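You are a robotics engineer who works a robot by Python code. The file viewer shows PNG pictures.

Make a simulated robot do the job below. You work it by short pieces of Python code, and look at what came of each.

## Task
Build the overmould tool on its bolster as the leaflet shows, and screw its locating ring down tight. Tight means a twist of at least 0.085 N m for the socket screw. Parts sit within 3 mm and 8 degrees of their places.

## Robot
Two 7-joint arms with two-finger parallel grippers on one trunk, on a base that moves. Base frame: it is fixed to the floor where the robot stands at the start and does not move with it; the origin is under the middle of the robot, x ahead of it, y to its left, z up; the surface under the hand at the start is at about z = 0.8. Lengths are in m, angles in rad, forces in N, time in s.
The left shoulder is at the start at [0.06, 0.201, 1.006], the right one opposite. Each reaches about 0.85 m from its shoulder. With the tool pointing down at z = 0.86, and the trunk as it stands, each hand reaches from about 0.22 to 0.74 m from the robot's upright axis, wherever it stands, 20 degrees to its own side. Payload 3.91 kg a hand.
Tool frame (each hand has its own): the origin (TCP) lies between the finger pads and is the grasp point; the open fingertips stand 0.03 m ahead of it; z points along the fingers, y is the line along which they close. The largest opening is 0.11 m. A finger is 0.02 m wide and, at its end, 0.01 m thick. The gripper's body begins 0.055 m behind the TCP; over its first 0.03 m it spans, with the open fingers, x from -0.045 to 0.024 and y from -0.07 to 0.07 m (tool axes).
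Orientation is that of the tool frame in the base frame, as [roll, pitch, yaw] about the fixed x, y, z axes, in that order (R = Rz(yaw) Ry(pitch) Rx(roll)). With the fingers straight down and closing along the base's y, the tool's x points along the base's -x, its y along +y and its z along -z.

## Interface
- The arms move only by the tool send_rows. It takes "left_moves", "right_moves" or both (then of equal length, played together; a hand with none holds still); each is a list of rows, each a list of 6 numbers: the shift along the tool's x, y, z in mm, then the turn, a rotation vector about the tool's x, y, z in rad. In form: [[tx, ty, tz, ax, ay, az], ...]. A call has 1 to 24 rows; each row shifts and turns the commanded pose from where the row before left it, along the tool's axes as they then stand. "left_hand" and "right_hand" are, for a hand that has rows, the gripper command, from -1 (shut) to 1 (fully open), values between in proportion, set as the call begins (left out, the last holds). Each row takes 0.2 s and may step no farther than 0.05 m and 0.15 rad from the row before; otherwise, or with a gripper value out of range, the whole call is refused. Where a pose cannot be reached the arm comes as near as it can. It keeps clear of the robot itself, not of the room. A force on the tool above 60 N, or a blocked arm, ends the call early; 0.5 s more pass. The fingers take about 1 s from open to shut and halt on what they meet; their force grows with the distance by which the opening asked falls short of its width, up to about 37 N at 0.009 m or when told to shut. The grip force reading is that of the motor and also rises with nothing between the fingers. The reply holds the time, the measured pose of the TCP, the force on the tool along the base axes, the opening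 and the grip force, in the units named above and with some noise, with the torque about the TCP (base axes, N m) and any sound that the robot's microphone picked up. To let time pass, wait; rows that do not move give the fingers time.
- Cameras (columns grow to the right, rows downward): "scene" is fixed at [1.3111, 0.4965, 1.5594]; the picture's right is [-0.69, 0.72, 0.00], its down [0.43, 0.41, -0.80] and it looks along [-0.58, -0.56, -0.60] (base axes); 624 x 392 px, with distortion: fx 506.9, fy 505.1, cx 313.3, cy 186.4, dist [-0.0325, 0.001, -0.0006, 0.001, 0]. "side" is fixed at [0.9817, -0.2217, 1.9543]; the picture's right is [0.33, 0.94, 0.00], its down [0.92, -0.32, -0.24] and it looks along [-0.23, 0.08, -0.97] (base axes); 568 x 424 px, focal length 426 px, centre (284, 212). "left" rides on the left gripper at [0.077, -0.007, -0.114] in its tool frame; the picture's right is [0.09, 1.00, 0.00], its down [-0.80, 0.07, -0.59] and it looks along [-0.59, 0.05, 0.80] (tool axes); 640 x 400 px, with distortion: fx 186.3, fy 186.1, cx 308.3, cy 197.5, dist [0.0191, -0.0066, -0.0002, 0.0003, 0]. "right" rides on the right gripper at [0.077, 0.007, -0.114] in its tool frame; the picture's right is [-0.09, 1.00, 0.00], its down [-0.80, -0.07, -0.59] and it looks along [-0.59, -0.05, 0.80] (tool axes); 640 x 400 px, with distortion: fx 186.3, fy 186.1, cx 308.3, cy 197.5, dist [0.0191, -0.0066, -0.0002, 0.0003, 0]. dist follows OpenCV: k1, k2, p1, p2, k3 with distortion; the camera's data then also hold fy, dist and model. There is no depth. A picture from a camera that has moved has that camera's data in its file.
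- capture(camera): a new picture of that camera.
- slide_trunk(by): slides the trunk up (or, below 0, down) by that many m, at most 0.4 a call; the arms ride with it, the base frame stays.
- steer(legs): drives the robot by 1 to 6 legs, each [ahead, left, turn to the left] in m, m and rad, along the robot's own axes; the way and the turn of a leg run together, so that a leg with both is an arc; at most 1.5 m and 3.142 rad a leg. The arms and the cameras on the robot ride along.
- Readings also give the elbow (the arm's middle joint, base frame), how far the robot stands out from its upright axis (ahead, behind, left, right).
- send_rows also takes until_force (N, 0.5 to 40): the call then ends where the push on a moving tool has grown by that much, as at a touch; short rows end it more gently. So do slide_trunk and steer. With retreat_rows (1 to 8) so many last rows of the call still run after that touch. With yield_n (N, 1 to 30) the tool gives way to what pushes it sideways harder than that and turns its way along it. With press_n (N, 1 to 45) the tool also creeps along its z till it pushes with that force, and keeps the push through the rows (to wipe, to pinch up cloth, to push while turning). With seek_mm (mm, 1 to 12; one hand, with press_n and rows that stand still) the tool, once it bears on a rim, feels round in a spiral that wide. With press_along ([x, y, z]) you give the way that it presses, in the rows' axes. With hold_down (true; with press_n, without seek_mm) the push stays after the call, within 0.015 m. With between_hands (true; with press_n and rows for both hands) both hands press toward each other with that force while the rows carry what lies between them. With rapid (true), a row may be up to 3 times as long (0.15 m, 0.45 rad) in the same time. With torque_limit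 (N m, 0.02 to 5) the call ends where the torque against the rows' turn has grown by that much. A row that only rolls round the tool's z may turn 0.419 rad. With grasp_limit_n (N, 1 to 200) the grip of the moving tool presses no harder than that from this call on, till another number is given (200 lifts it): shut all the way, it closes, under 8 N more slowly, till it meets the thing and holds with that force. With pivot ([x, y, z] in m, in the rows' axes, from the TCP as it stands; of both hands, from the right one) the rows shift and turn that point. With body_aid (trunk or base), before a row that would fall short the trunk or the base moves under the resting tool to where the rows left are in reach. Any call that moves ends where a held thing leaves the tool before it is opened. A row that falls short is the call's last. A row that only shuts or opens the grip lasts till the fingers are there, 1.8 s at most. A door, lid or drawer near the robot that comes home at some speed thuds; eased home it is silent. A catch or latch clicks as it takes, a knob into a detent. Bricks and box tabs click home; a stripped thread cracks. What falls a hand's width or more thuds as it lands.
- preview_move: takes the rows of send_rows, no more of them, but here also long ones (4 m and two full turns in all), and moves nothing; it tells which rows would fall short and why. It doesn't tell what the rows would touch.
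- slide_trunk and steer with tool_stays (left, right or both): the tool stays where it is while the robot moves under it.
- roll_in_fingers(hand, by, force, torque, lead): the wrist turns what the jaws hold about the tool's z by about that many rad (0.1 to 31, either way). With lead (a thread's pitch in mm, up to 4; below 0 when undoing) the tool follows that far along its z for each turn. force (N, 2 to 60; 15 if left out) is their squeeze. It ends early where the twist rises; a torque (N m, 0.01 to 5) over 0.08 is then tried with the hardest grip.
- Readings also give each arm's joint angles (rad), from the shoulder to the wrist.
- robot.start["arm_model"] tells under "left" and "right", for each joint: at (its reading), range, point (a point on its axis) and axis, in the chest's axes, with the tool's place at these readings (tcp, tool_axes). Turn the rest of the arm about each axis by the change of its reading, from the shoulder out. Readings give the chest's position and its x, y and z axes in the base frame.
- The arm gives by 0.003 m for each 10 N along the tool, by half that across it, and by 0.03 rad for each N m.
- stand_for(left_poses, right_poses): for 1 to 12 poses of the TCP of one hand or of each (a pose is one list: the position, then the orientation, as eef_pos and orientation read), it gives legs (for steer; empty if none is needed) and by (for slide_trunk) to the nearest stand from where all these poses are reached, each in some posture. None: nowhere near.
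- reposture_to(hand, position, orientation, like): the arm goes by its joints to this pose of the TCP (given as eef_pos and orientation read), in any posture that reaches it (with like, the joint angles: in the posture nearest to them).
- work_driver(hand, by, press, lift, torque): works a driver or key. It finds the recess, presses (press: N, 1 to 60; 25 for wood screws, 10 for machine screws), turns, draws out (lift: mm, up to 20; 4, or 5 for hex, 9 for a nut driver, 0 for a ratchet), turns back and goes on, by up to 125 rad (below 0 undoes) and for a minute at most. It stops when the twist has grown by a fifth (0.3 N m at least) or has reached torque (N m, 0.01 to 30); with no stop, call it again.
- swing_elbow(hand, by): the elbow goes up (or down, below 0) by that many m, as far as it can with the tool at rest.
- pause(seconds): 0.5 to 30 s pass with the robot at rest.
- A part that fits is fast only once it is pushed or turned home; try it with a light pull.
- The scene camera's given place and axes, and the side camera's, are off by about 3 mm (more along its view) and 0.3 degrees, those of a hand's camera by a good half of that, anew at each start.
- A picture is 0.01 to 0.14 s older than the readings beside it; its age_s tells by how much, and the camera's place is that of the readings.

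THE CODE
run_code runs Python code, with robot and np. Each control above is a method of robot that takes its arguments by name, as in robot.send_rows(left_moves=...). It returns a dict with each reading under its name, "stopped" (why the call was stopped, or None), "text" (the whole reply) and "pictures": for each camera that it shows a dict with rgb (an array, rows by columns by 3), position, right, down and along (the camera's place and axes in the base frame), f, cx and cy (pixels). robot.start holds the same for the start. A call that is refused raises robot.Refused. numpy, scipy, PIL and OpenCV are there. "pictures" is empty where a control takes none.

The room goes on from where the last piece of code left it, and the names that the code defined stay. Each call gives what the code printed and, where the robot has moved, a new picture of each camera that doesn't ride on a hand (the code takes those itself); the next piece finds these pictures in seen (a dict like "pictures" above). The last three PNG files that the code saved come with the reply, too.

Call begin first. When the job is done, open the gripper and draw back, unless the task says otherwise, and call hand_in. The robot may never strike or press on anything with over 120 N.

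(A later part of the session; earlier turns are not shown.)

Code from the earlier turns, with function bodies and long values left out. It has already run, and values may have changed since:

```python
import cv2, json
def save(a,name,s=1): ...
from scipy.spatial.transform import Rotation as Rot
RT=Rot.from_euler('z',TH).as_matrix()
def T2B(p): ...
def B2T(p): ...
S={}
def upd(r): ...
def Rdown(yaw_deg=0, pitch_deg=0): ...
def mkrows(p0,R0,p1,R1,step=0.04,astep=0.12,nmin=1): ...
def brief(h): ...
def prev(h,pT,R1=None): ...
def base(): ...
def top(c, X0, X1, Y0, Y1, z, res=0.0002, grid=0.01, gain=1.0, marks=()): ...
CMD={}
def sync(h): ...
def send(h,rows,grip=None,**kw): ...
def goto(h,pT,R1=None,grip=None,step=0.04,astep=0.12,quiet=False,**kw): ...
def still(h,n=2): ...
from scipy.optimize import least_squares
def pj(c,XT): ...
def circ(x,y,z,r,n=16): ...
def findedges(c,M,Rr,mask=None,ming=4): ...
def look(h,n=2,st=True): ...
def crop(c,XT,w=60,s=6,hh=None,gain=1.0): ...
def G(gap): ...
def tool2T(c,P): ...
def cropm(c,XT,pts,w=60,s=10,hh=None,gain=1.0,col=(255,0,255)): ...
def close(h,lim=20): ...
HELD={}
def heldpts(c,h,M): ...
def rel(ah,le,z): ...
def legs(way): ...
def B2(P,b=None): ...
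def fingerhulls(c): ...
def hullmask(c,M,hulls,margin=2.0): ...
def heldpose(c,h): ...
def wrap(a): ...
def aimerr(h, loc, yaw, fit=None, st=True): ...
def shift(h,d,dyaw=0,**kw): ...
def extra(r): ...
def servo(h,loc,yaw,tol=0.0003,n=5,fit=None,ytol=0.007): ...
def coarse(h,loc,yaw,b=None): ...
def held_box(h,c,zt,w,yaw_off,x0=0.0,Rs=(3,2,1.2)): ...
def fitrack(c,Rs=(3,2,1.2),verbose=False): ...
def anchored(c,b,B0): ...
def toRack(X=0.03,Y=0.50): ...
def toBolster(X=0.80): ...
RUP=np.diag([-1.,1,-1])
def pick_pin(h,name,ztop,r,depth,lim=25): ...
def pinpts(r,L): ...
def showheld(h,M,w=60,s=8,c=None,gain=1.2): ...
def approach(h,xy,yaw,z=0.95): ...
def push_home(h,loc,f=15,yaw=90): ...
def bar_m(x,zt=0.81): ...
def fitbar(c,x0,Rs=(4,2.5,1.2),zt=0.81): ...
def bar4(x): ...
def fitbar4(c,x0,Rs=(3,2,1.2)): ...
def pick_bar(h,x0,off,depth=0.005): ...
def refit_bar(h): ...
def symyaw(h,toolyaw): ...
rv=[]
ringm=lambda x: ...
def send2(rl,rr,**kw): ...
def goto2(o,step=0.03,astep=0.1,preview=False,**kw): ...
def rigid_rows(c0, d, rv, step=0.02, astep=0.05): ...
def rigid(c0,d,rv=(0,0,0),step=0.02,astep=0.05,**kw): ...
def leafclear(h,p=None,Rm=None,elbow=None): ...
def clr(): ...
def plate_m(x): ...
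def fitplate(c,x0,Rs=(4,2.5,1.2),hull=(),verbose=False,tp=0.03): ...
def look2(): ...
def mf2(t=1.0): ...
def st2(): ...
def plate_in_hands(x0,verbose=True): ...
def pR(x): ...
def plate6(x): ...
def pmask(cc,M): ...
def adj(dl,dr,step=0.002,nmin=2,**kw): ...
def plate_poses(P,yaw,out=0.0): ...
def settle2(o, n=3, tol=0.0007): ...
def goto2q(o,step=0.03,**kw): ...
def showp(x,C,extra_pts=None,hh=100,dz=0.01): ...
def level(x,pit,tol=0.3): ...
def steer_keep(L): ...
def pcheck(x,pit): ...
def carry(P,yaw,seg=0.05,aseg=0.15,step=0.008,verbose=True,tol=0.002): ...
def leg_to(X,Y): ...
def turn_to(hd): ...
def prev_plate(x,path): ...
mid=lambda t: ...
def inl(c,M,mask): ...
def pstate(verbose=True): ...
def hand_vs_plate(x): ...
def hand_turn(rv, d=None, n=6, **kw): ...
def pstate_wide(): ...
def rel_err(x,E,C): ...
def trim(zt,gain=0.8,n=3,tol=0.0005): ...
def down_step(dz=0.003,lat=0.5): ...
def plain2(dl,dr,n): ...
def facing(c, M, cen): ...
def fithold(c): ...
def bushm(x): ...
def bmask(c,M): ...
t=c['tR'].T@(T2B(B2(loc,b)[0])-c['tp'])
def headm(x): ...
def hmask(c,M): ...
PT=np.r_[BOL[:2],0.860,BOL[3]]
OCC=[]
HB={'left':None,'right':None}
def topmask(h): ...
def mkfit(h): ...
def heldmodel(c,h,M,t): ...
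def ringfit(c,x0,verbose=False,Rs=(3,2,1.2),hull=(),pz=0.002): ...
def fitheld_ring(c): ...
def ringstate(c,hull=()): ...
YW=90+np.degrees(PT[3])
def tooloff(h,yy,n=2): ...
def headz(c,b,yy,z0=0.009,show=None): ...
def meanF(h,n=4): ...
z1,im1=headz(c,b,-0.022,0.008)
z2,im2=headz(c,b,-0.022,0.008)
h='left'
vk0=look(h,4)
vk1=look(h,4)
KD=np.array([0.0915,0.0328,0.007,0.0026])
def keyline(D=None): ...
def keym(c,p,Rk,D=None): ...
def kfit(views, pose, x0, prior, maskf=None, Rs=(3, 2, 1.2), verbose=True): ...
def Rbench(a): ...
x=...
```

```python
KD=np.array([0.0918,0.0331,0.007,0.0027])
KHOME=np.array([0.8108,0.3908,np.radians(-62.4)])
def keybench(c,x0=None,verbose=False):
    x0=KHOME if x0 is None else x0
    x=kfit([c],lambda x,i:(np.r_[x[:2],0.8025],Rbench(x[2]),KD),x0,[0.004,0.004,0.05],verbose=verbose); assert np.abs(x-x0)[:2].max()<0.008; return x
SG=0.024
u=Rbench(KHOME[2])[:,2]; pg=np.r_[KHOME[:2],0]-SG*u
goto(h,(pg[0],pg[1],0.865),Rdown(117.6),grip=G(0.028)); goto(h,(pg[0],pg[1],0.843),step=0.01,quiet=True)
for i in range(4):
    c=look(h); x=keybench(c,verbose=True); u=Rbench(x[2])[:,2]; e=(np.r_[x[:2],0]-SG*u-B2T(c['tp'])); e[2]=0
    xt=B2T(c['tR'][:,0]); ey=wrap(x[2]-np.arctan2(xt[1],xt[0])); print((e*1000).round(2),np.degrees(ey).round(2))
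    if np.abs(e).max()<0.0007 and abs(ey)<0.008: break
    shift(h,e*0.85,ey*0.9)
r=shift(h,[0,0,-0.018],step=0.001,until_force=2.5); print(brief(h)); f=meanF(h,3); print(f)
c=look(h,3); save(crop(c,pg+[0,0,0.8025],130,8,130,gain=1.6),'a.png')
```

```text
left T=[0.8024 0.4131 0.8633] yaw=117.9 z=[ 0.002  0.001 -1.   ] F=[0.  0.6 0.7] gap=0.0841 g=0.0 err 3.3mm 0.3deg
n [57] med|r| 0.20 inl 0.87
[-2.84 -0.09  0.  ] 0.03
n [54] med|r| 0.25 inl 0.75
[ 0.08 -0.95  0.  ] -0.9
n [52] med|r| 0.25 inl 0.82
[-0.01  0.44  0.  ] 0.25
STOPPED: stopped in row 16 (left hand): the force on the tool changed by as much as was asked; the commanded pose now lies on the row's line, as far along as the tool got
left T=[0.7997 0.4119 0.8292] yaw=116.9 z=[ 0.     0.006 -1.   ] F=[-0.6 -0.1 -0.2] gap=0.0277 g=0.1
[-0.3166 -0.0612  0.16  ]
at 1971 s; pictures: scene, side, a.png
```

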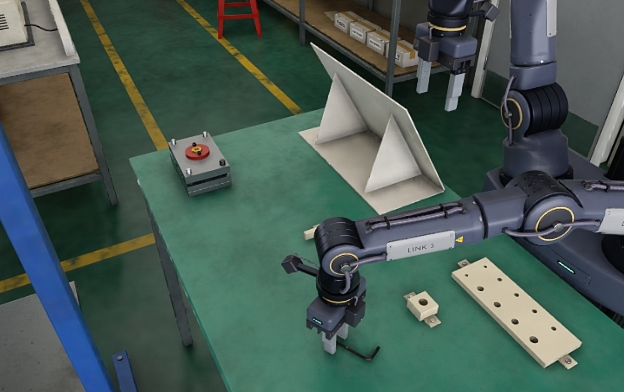

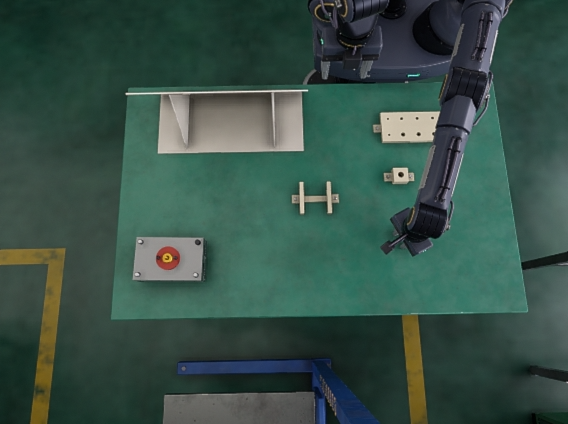

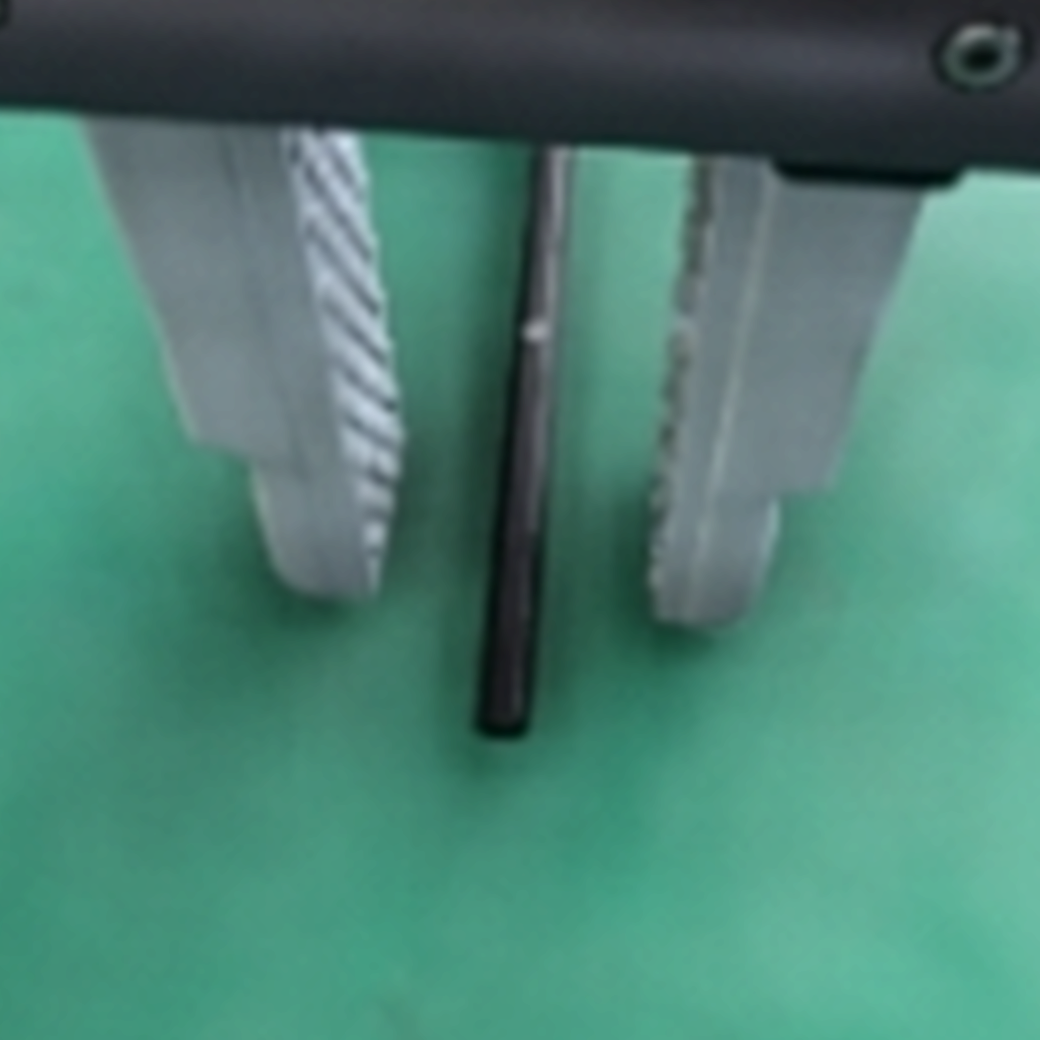

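```python
send(h,[[0]*6]*2,G(0.012))
close(h,30); print(meanF(h,3))
c=look(h,3); imA=crop(c,pg+[0,0,0.8025],130,6,130,gain=1.6)
r=shift(h,[0,0,0.012],step=0.002); print(meanF(h,3),S[h+'_finger_gap'])
c=look(h,3); imB=crop(c,pg+[0,0,0.8145],130,6,130,gain=1.6)
save(np.hstack([imA,imB]),'a.png')
sc=robot.capture(camera='scene')['pictures']['scene']['rgb']; save(cv2.resize(sc[300:392,290:420],None,fx=8,fy=8,interpolation=cv2.INTER_CUBIC),'b.png')
```

```text
closed left T=[0.7999 0.4118 0.8295] yaw=116.9 z=[-0.002  0.002 -1.   ] F=[ 0.2 -0.9 -0.3] gap=0.0042 g=37.0
[-0.2121 -0.0271 -0.24  ]
[ 0.1651  0.1064 -0.52  ] 0.0042
at 1978 s; pictures: scene, side, a.png, b.png
```

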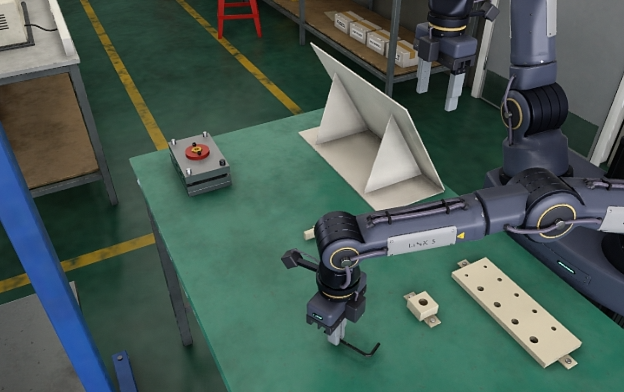

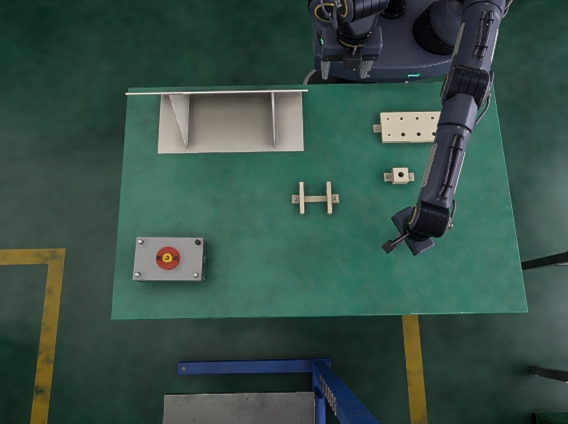

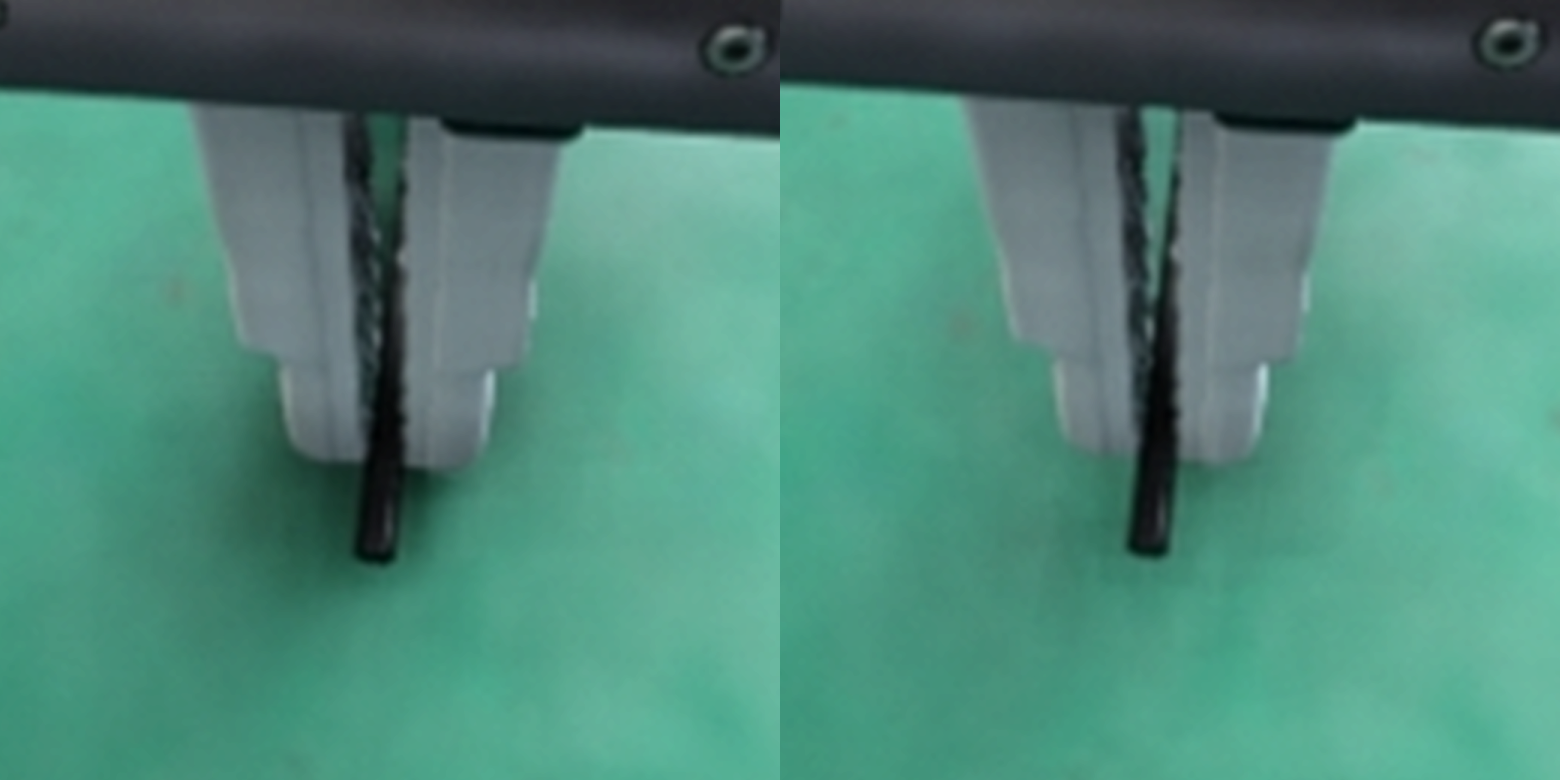

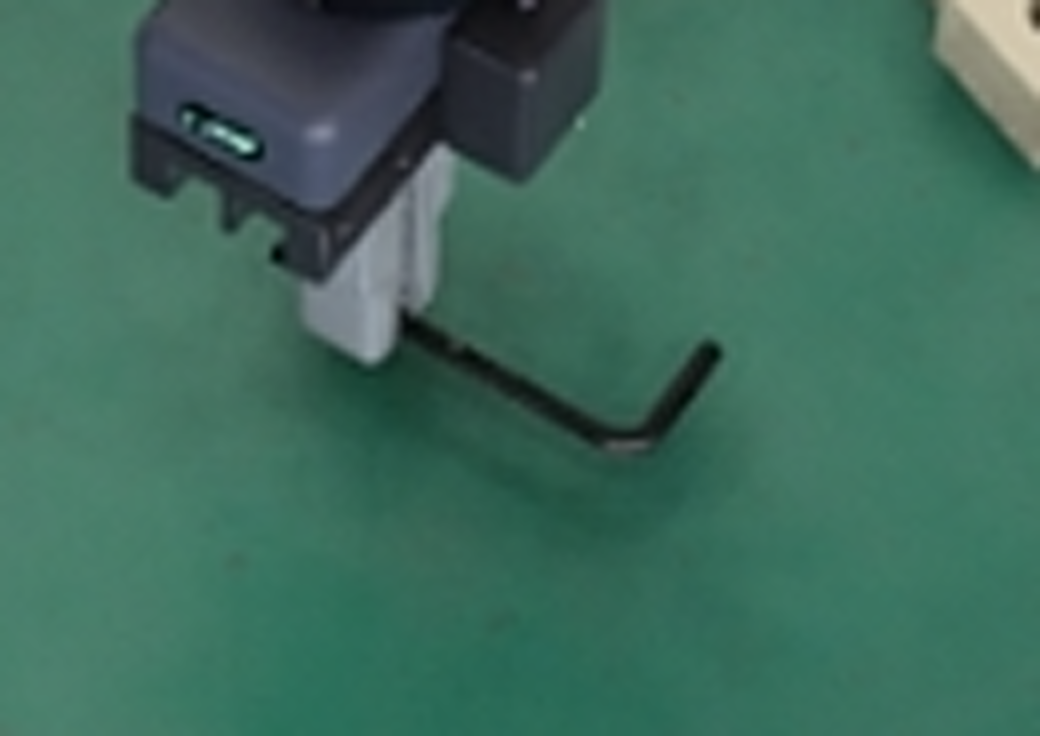

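```python
KL_t=np.array([0.024,0,0.0275]); KL_R=np.c_[[0,-1,0],[0,0,-1],[1,0,0]].astype(float)
shift(h,[0,0,0.07],step=0.015)
goto(h,(0.68,0.47,0.95),Rdown(40),quiet=True,step=0.02,astep=0.1)
goto(h,(0.62,0.48,0.96),Rdown(-40),quiet=True,step=0.02,astep=0.1)
RL=Rdown(-90,55); tipT=np.array([0.62,0.48,0.935]); pL=tipT-B2T(RL@KL_t)
prev(h,pL,RL)
goto(h,pL,RL,step=0.02,astep=0.08); print(np.round(S['left_joint angles'],2),B2T(S['left_elbow']).round(3))
RK=RL@KL_R; print(B2T(RK.T).round(2))
zk=B2T(RK[:,2]); 
for d in(0.20,0.14,0.0768): print(d,end=' '); prev('right',tipT-d*zk,RK); print('   leaf',leafclear('right',T2B(tipT-d*zk),RK))
```

```text
every row is in reach
left T=[0.6199 0.488  0.9709] yaw=-90.1 z=[-0.003 -0.823 -0.568] F=[-0.4  0.5 -0.7] gap=0.0042 g=36.8 err 0.9mm 0.4deg
[ 0.57  0.79  0.83  1.69  0.09  0.81 -1.56] [0.39  0.836 1.209]
[[-1.   -0.    0.  ]
 [-0.    0.82  0.57]
 [-0.    0.57 -0.82]]
0.2 every row is in reach
   leaf 0.136022146964612
0.14 every row is in reach
   leaf 0.1413296552069015
0.0768 every row is in reach
   leaf 0.15154784872492721
at 1992 s; pictures: scene, side
```

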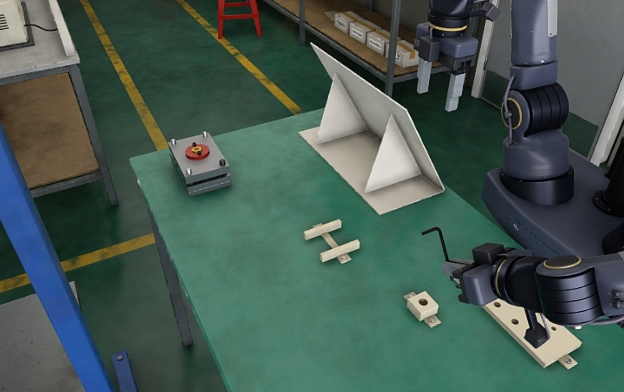

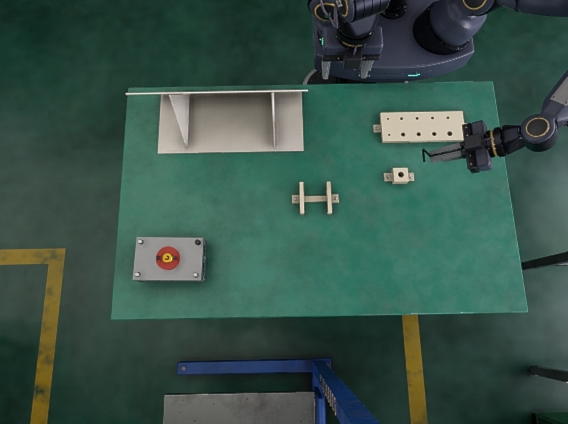

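```python
goto('right',(0.60,0.31,1.15),Rdown(0),grip=G(0.034),quiet=True); clr()
goto('right',tipT-0.20*zk,RK,step=0.025,astep=0.08); clr()
goto('right',tipT-0.145*zk,RK,step=0.015); clr()
cl,cr=look2()
def keyL(c): return tool2T(c,KL_t)[0],RT.T@c['tR']@KL_R
p,Rk=keyL(cl)
save(np.hstack([cropm(cr,p-0.04*zk,keym(cr,p,Rk),110,7,110,gain=1.3),cropm(cl,p-0.04*zk,keym(cl,p,Rk),110,7,110,gain=1.3)]),'a.png')
```

```text
leaflet clearance hand/arm {'left': array([0.33 , 0.454]), 'right': array([0.16 , 0.196])}
right T=[0.6189 0.3664 1.0992] yaw=-0.0 z=[-0.001  0.57  -0.822] F=[ 0.7 -0.2  0. ] gap=0.0342 g=0.1 err 1.6mm 0.3deg
leaflet clearance hand/arm {'left': array([0.33 , 0.454]), 'right': array([0.137, 0.17 ])}
right T=[0.6203 0.3979 1.0532] yaw=0.1 z=[ 0.     0.567 -0.824] F=[ 0.1 -0.2  0.4] gap=0.0342 g=0.1 err 1.3mm 0.5deg
leaflet clearance hand/arm {'left': array([0.33 , 0.454]), 'right': array([0.141, 0.154])}
at 1997 s; pictures: scene, side, a.png
```

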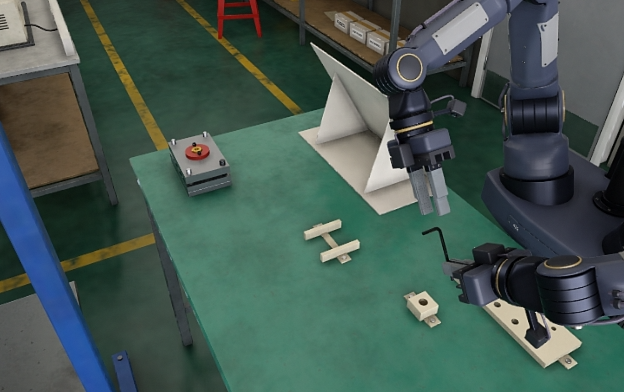

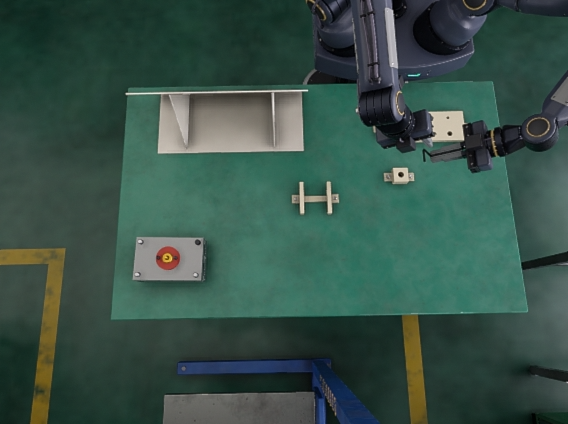

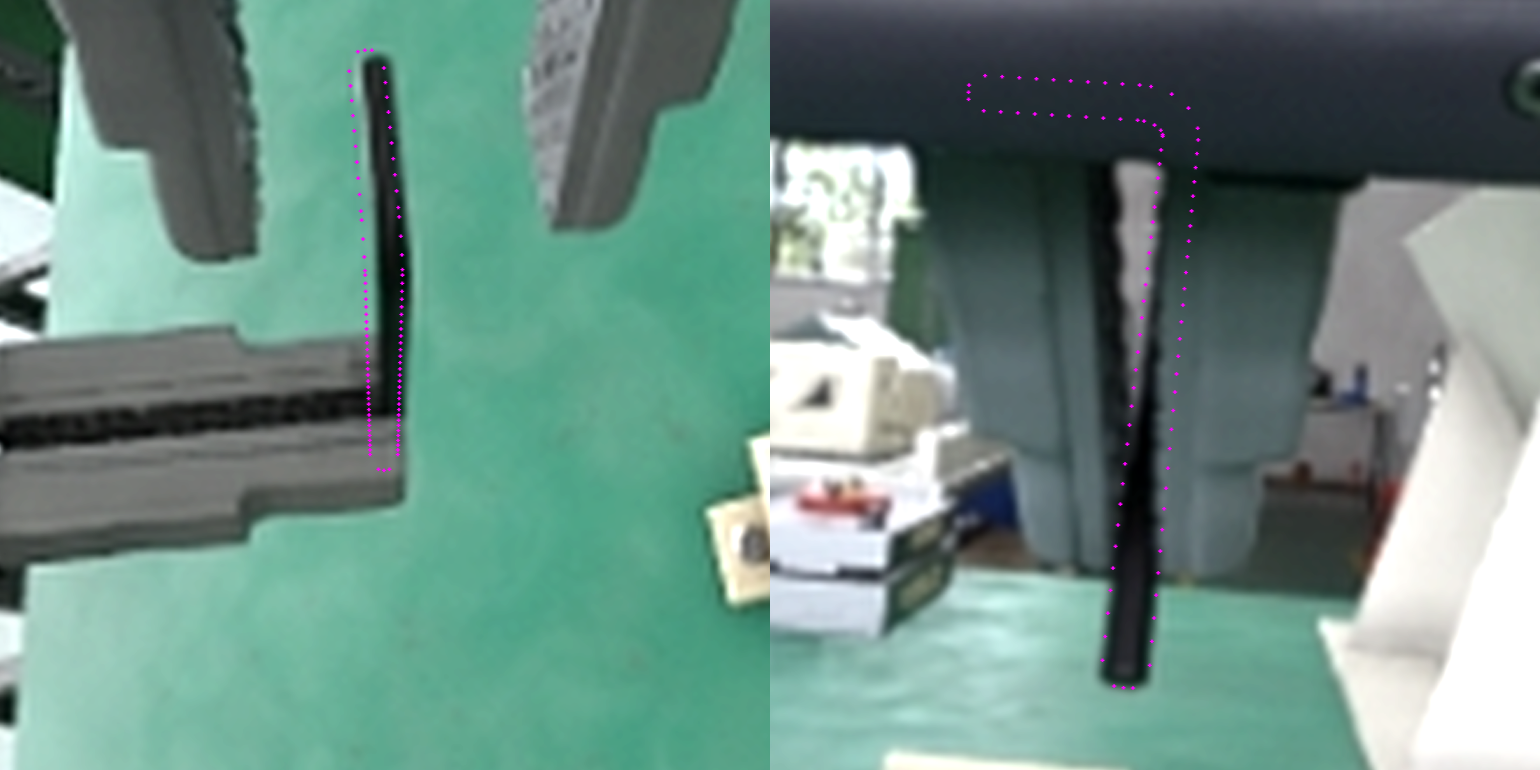

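```python
def keyrel(verbose=True):
    cl,cr=look2(); p,Rk=keyL(cl)
    H=fingerhulls(cl)[:2]
    def pose(x,i): return p+Rk@x[:3],Rk@Rot.from_rotvec(x[3:]).as_matrix(),KD
    def mk(c,M):
        zk_=(M[:,:3]-p)@Rk[:,2]
        return hullmask(c,M,fingerhulls(c),1.0)&(zk_<-0.05)
    x=kfit([cr],pose,np.zeros(6),[0.001,0.002,0.001,0.02,0.003,0.05],maskf=mk,verbose=verbose)
    p2,R2,_=pose(x,0); t=cr['tR'].T@(T2B(p2)-cr['tp']); Rr=cr['tR'].T@RT@R2; rv=Rot.from_matrix(Rr).as_rotvec()
    print('corr',(x[:3]*1000).round(1),np.degrees(x[3:]).round(1),'| key tip in right tool',(t*1000).round(2),'rot deg',np.degrees(rv).round(2))
    return t,rv,cropm(cr,p2-0.06*R2[:,2],keym(cr,p2,R2),110,7,110,gain=1.3)
def toolmove(h,t,rv,step=0.008):
    p0,R0=CMD[h]; return send(h,mkrows(p0,R0,p0+R0@t,R0@Rot.from_rotvec(rv).as_matrix(),step,0.05))
t,rv,im=keyrel(); assert np.abs(t[:2]).max()<0.005 and np.abs(rv).max()<0.1
def correct(t,rv,zt,g=1.0):
    Rr=Rot.from_rotvec(rv*g).as_matrix(); d=t-Rr@np.array([0,0,zt]); d[:2]*=g
    return toolmove('right',d,rv*g)
send('right',[[0]*6],G(0.022))
correct(t,rv,0.11); t,rv,im1=keyrel()
correct(t,rv,0.0768,0.8); clr(); t,rv,im2=keyrel()
print(B2T(S['left_force']).round(1),B2T(S['right_force']).round(1))
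save(np.hstack([im1,im2]),'a.png')
```

```text
n [47] med|r| 0.16 inl 0.94
corr [-10.   -2.9  16.8] [ 0.3  0.  -0.2] | key tip in right tool [ -9.75  -1.39 160.34] rot deg [0.3  0.09 0.02]
Traceback (most recent call last):
  File "code155", line 14, in <module>
    t,rv,im=keyrel(); assert np.abs(t[:2]).max()<0.005 and np.abs(rv).max()<0.1
                             ^^^^^^^^^^^^^^^^^^^^^^^^^^^^^^^^^^^^^^^^^^^^^^^^^^
AssertionError
at 1997 s; pictures: none, as the robot has not moved
```

```python
def keyrel(verbose=True):
    cl,cr=look2(); p,Rk=keyL(cl)
    def pose(x,i): return p+Rk@[x[3],x[0],0],Rk@Rot.from_rotvec([x[1],0,x[2]]).as_matrix(),KD
    def mk(c,M):
        zk_=(M[:,:3]-p)@Rk[:,2]
        return hullmask(c,M,fingerhulls(c),1.0)&(zk_<-0.05)
    x=kfit([cr],pose,np.zeros(4),[0.002,0.02,0.05,0.002],maskf=mk,verbose=verbose)
    p2,R2,_=pose(x,0); t=cr['tR'].T@(T2B(p2)-cr['tp']); Rr=cr['tR'].T@RT@R2; rv=Rot.from_matrix(Rr).as_rotvec()
    print('corr y,x',(x[[0,3]]*1000).round(1),np.degrees(x[1:3]).round(1),'| key tip in right tool',(t*1000).round(2),'rot deg',np.degrees(rv).round(2))
    return t,rv,cropm(cr,p2-0.06*R2[:,2],keym(cr,p2,R2),110,7,110,gain=1.3)
def correct(t,rv,zt,g=1.0):
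    Rr=Rot.from_rotvec(rv*g).as_matrix(); d=t-Rr@np.array([0,0,zt]); d[:2]*=g
    return toolmove('right',d,rv*g)
t,rv,im=keyrel(); assert np.abs(t[:2]).max()<0.005 and np.abs(rv).max()<0.1
send('right',[[0]*6],G(0.022))
correct(t,rv,0.11); t,rv,im1=keyrel(); assert np.abs(t[:2]).max()<0.004 and np.abs(rv).max()<0.05
correct(t,rv,0.0768,0.8); clr(); t,rv,im2=keyrel()
print(B2T(S['left_force']).round(1),B2T(S['right_force']).round(1))
save(np.hstack([im1,im2]),'a.png')
```

```text
n [57] med|r| 0.22 inl 0.82
corr y,x [-1.5  1.1] [ 0.  -0.4] | key tip in right tool [  1.3    0.14 143.5 ] rot deg [ 0.04  0.08 -0.23]
n [56] med|r| 0.27 inl 0.85
corr y,x [-0.7  0.7] [-0.1 -0.9] | key tip in right tool [  1.18  -0.84 109.95] rot deg [ 0.06  0.12 -0.62]
leaflet clearance hand/arm {'left': array([0.33 , 0.454]), 'right': array([0.154, 0.144])}
n [30] med|r| 0.13 inl 0.97
corr y,x [-2.1 -9.2] [ 0.8 -0.5] | key tip in right tool [-9.6  -2.01 77.51] rot deg [ 0.98 -0.21  0.22]
[ 0.4 -0.1  0.4] [0.4 0.5 0. ]
at 2001 s; pictures: scene, side, a.png
```

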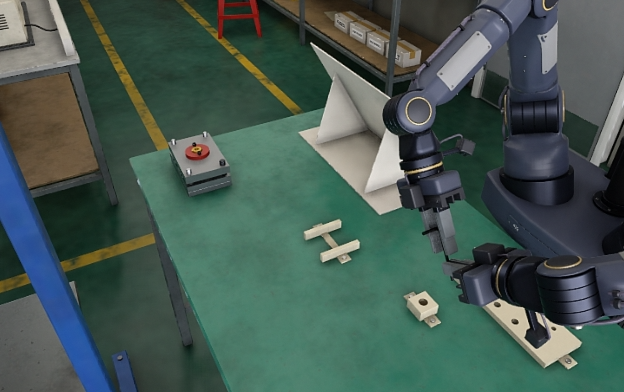

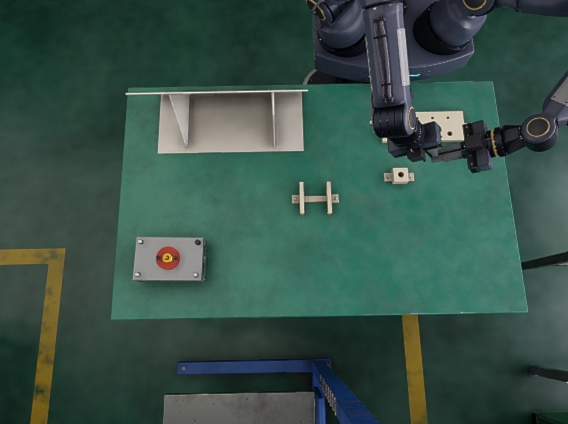

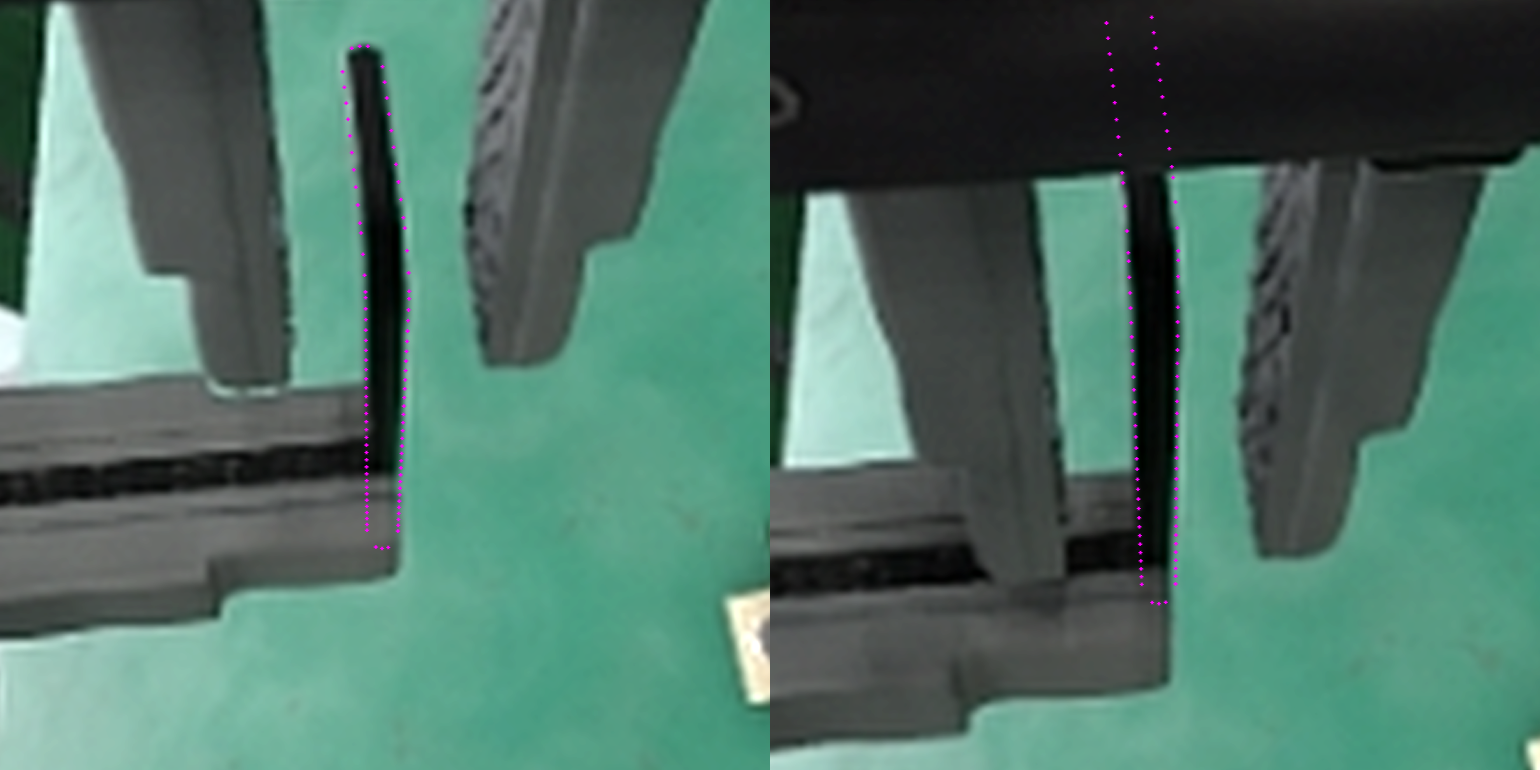

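```python
send('right',[[0]*6]*2,G(0.012))
close('right',200); print(B2T(S['left_force']).round(1),B2T(S['right_force']).round(1))
assert 0.002<S['right_finger_gap']<0.0065
send('left',[[0]*6]*3,G(0.04)); still('left',1); print(brief('left'),brief('right'))
toolmove('left',np.array([0,0,-0.03]),np.zeros(3),step=0.01)
send('left',[[0]*6]*2,G(0.10))
toolmove('left',np.array([-0.0,0,-0.03]),np.zeros(3),step=0.01)
cl,cr=look2()
KR_t=np.array([0,0,0.0768]); KR_R=np.eye(3)
def keyR(c): return tool2T(c,KR_t)[0],RT.T@c['tR']@KR_R
p,Rk=keyR(cr)
save(np.hstack([cropm(cr,p-0.04*zk,keym(cr,p,Rk),110,7,110,gain=1.3),cropm(cl,p-0.04*zk,keym(cl,p,Rk),110,7,110,gain=1.3)]),'a.png')
```

```text
closed right T=[0.6196 0.436  0.9991] yaw=1.0 z=[-0.     0.57  -0.822] F=[ 1.   0.2 -0.3] gap=0.0042 g=37.7
[ 0.6 -0.2  0.1] [ 1.   0.2 -0.3]
left T=[0.6193 0.4899 0.9696] yaw=-90.1 z=[-0.003 -0.823 -0.568] F=[ 0.3 -0.5 -0.2] gap=0.0402 g=0.1 right T=[0.6195 0.436  0.9992] yaw=0.9 z=[-0.     0.572 -0.82 ] F=[ 0.2  0.4 -0.5] gap=0.0042 g=36.9
at 2009 s; pictures: scene, side, a.png
```

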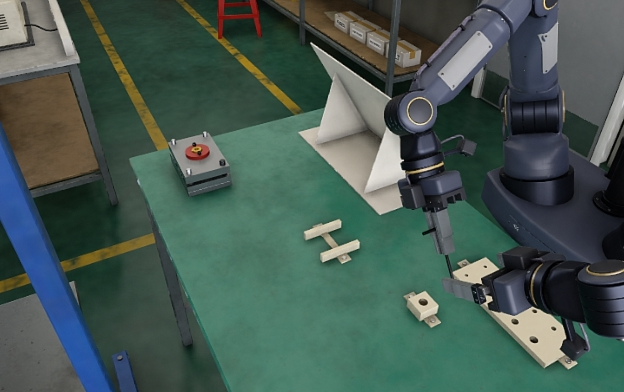

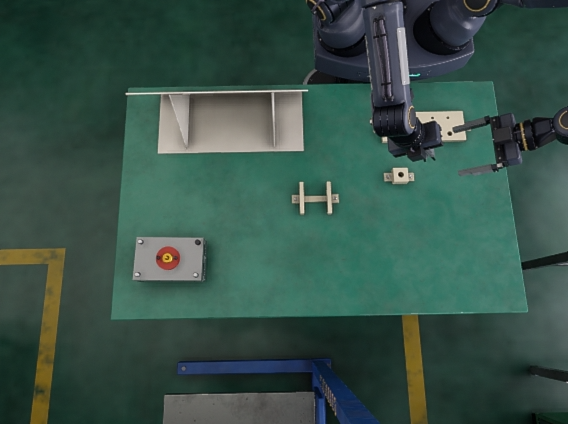

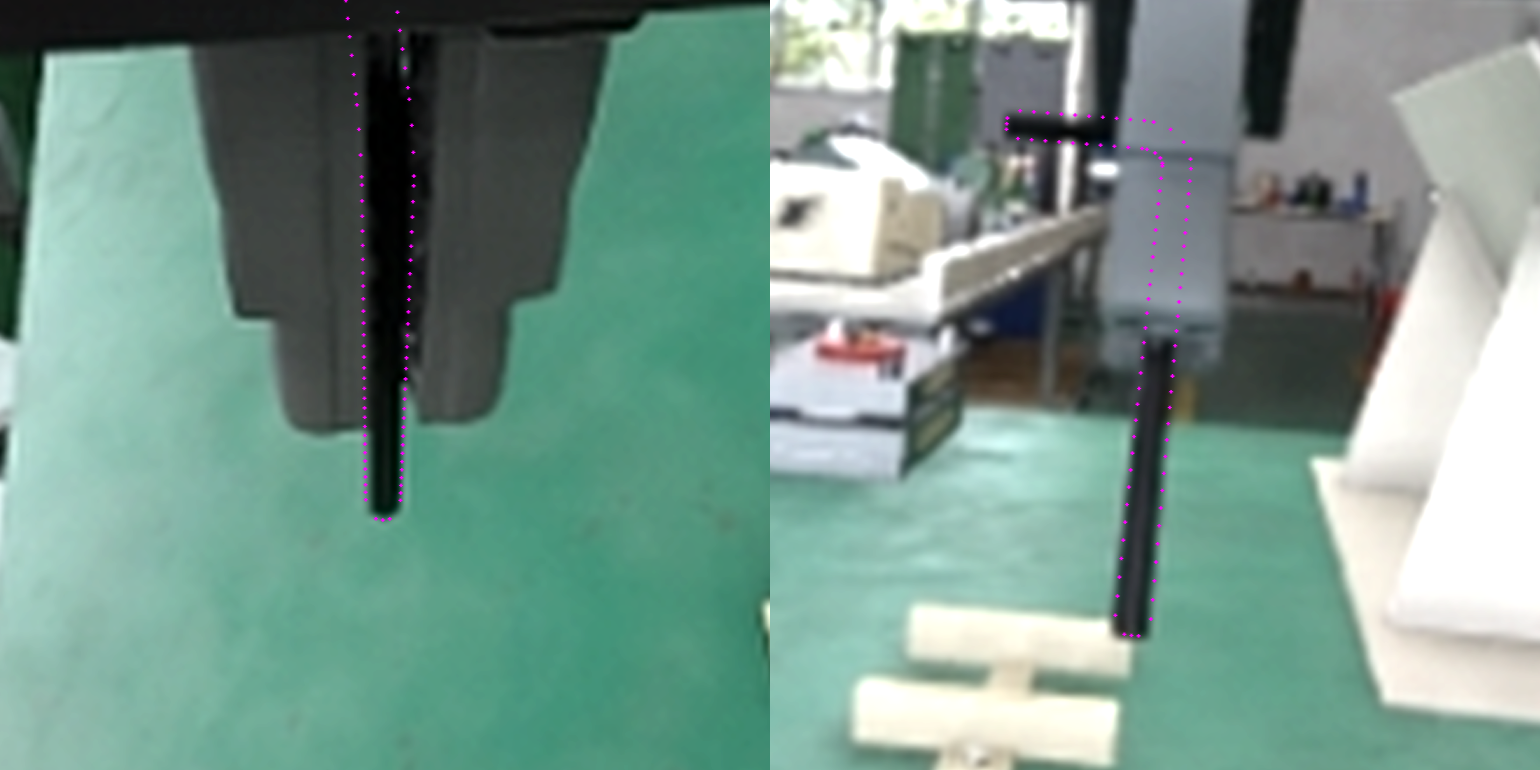

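```python
HO=dict(pL=pL.copy(),RL=RL.copy(),tipT=tipT.copy(),RK=RK.copy())
def tipfit(c,verbose=True):
    def pose(x,i):
        t=np.array([x[0],x[1],KR_t[2]]); return tool2T(c,t)[0],RT.T@c['tR']@KR_R,KD
    def mk(cc,M): return ((M[:,:3]-tool2T(cc,KR_t)[0])@B2T(cc['tR'][:,2])>-0.022)
    x=kfit([c],pose,KR_t[:2],[0.003,0.003],maskf=mk,Rs=(2,1.5,1.2),verbose=verbose); return x
print('tip xy in right tool',(tipfit(cr)*1000).round(2))
goto('left',(0.58,0.62,1.06),Rdown(-45,20),grip=G(0.03),quiet=True)
goto('left',rel(0.36,0.2,1.15),Rdown(0),quiet=True)
goto('right',(0.62,0.40,1.15),Rdown(0),quiet=True); goto('right',(0.50,0.30,1.17),quiet=True); clr()
legs([(-0.15,base()[1],0)])
toBolster(0.81)
print(brief('right')); clr()
```

```text
n [19] med|r| 0.17 inl 0.71
tip xy in right tool [-0.53 -0.65]
leaflet clearance hand/arm {'left': array([0.427, 0.474]), 'right': array([0.129, 0.196])}
base [-0.149  0.43   0.012] stopped None
base [-0.15  -0.759 88.706] stopped None
base [ 0.35  -0.744 89.737] stopped None
base [ 0.815 -0.734 89.565] stopped None
base [ 0.807 -0.651 89.508] stopped None
right T=[ 1.0113 -0.2976  1.1485] yaw=89.4 z=[ 0.001 -0.    -1.   ] F=[ 0.3  0.2 -0.2] gap=0.0042 g=37.3
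leaflet clearance hand/arm {'left': array([0.097, 0.241]), 'right': array([0.46 , 0.522])}
at 2037 s; pictures: scene, side
```

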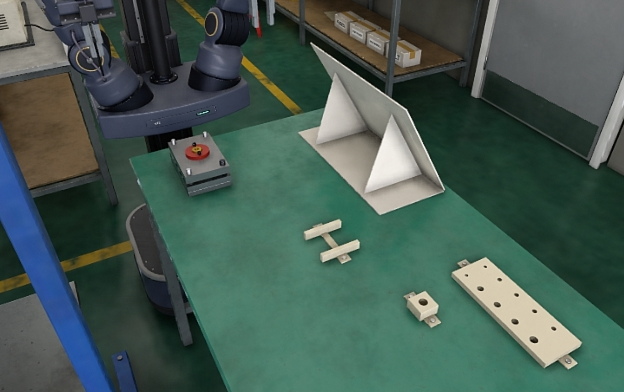

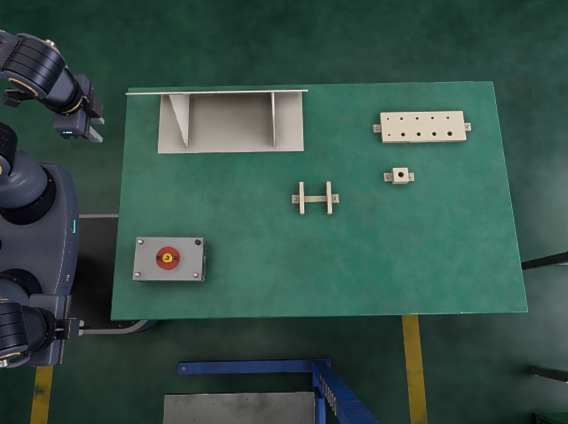

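```python
h='right'
goto(h,(0.90,-0.24,1.08),Rdown(YW),quiet=True)
goto(h,(0.847,-0.26,0.99),Rdown(YW)); c=look(h,4); xt=tipfit(c); print('tip xy',(xt*1000).round(2))
imA=cropm(c,tool2T(c,KR_t)[0],keym(c,tool2T(c,np.r_[xt,KR_t[2]])[0],RT.T@c['tR']),40,18,gain=1.3)
KR_t=np.r_[xt*0.7,KR_t[2]]
HELD[h]=(KR_t.copy(),RUP); HB[h]=np.vstack([circ(0,0,0,0.003,8),circ(0,0,0.05,0.003,8)])[:,:3]
fit=mkfit(h)
def overscrew(yy,zh,hover=0.005,tol=0.0005):
    loc=np.array([0,yy,0.0097+zh])
    p=B2(loc+[0,0,0.02],PT)[0]; Rw=Rdown(YW); goto(h,p-B2T(Rw@KR_t),Rw,quiet=True,step=0.02)
    e,ey,c,bb=aimerr(h,loc+[0,0,hover+0.001],None,fit); print((e*1000).round(1)); assert np.abs(e[:2]).max()<0.005
    shift(h,e*[0.8,0.8,1],step=0.006)
    e,c,b=servo(h,loc+[0,0,hover],None,fit=fit,tol=tol,n=5)
    c=look(h,3); b=fit(c); print(brief(h),np.round(S[h+'_joint angles'],2))
    return c,b
c,b=overscrew(0.022,0.0084)
save(np.hstack([imA,cropm(c,B2((0,0.022,0.018),b)[0],np.vstack([circ(*B2((0,0.022,0.018),b)[0],0.005,12)[:,:3],heldpts(c,h,circ(0,0,0,0.0027,6))]),40,18,gain=1.6)]),'a.png')
```

```text
right T=[ 0.8468 -0.2605  0.992 ] yaw=88.2 z=[ 0.002  0.003 -1.   ] F=[-0.5  0.   0.6] gap=0.0042 g=37.8 err 2.1mm 0.3deg
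n [19] med|r| 0.32 inl 0.62
tip xy [-0.5 -0.1]
[  0.5   1.1 -16.8]
  err mm [0.03 0.58 0.25] yaw 0.0
  err mm [-0.21  0.05 -0.08] yaw 0.0
right T=[ 0.8472 -0.1806  0.9613] yaw=88.2 z=[ 0.002  0.001 -1.   ] F=[0.1 1.7 0.2] gap=0.0042 g=36.9 [-0.97  0.82 -0.8   1.56  0.25  1.07  0.21]
at 2044 s; pictures: scene, side, a.png
```

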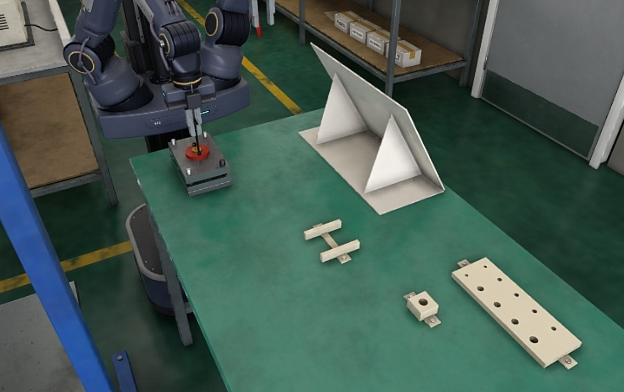

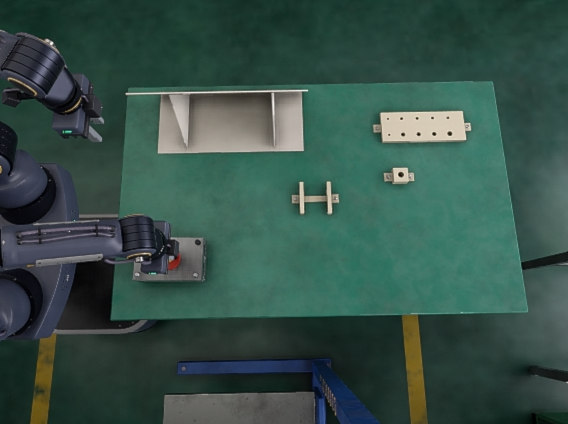

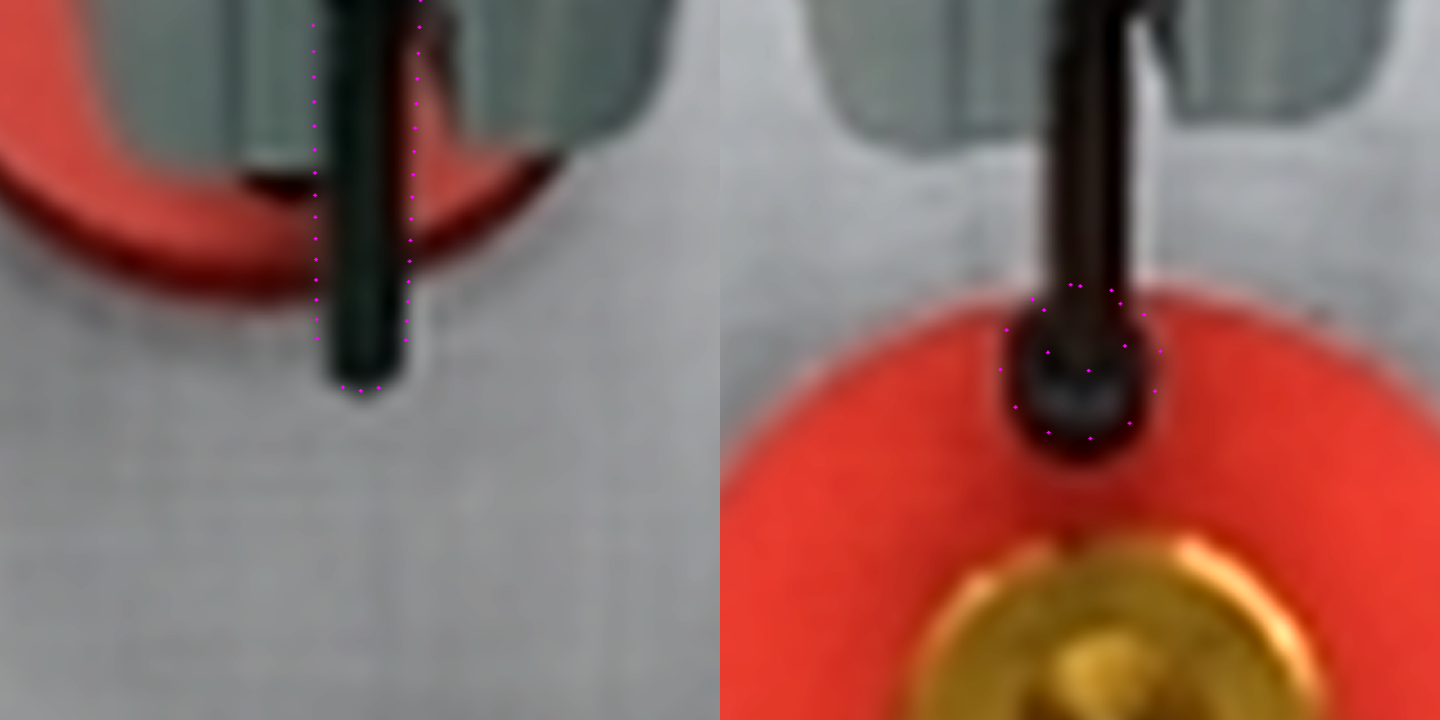

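```python
def meanT(h,n=12):
    T=[];F=[]
    for i in range(n):
        r=upd(robot.send_rows(**{h+'_moves':[[0]*6]})); T.append(r[h+'_ft_torque']); F.append(r[h+'_force'])
    T=np.array(T);F=np.array(F); return T.mean(0),T.std(0),F.mean(0)
print(meanT(h,16))
r=upd(robot.work_driver(hand=h,by=20,press=10,lift=5,torque=0.07)); sync(h)
print(r['text']); print(brief(h))
```

```text
(array([ 0.0031, -0.0075,  0.0006]), array([0.0228, 0.0185, 0.0125]), array([-0.05  , -0.0188, -0.0125]))
t: 2106.7
left_eef_pos: [0.4902, -0.468, 1.1515]
left_orientation: [-3.14, 0.0, -1.897]
left_force: [0.3, 0.0, -0.1]
left_ft_torque: [-0.03, 0.0, 0.0]
left_finger_gap: 0.0298
left_grasp_force: 0.0
left_joint angles: [0.206, 0.028, 0.593, 1.635, -0.339, 1.618, 0.394]
left_elbow: [0.2844, -0.7028, 1.3457]
right_eef_pos: [0.7496, -0.436, 0.9592]
right_orientation: [3.141, -0.008, 1.523]
right_force: [-0.3, 0.4, 0.1]
right_ft_torque: [-0.05, -0.04, -0.01]
right_finger_gap: 0.0042
right_grasp_force: 36.9
right_joint angles: [-1.161, 1.054, -1.218, 1.566, 0.661, 1.199, 2.758]
right_elbow: [0.6273, -0.7062, 1.277]
trunk travel left (down, up): [-0.471, 0.119]
robot x, y, heading: [0.5656, -0.8696, 1.247]
stands out: [0.572, 0.287, 0.394, 0.295]
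chest position: [0.5644, -0.87, 1.0256]
chest axes: [[0.3191, 0.9477, -0.0015], [-0.9477, 0.3191, -0.0009], [-0.0004, 0.0017, 1.0]]
stops so far: 2
turned: 6.65
right T=[ 0.8478 -0.1821  0.9592] yaw=-74.7 z=[-0.002  0.008 -1.   ] F=[-0.4  0.3  0.1] gap=0.0042 g=36.9
at 2107 s; pictures: scene, side
```

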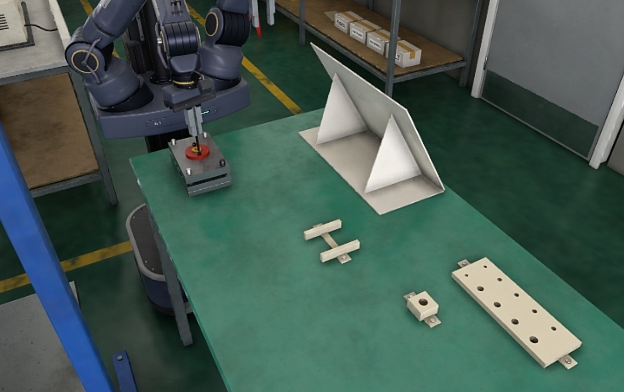

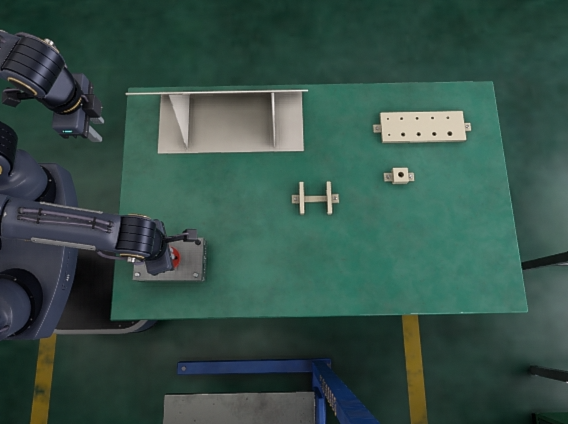

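```python
c=look(h,4); xt=tipfit(c); print('tip xy',(xt*1000).round(2)); b=fit(c,verbose=True)
print('tip rel hole',((Rot.from_euler('z',-b[3]).apply(heldpose(c,h)[0]-b[:3])-[0,0.022,0.0097])*1000).round(2))
ringstate(c,hull=[B2(OCC[1],b),B2(OCC[2],b),heldpts(c,h,HB[h])])
P=B2((0,0.022,0.0097),b)[0]
save(np.hstack([cropm(c,P,np.vstack([circ(*(P+[0,0,0.0073]),0.005,12)[:,:3],heldpts(c,h,circ(0,0,0,0.0027,6))]),40,18,gain=1.6),crop(c,P,120,6,gain=1.3)]),'a.png')
```

```text
n [19] med|r| 0.21 inl 1.00
tip xy [-1.54 -0.23]
n 76 med|r| 0.08 px inl 0.99
tip rel hole [-0.51 -0.81 13.65]
ring in plate frame mm [-0.7   2.9   9.76] yaw 6.40
at 2107 s; pictures: scene, side, a.png
```

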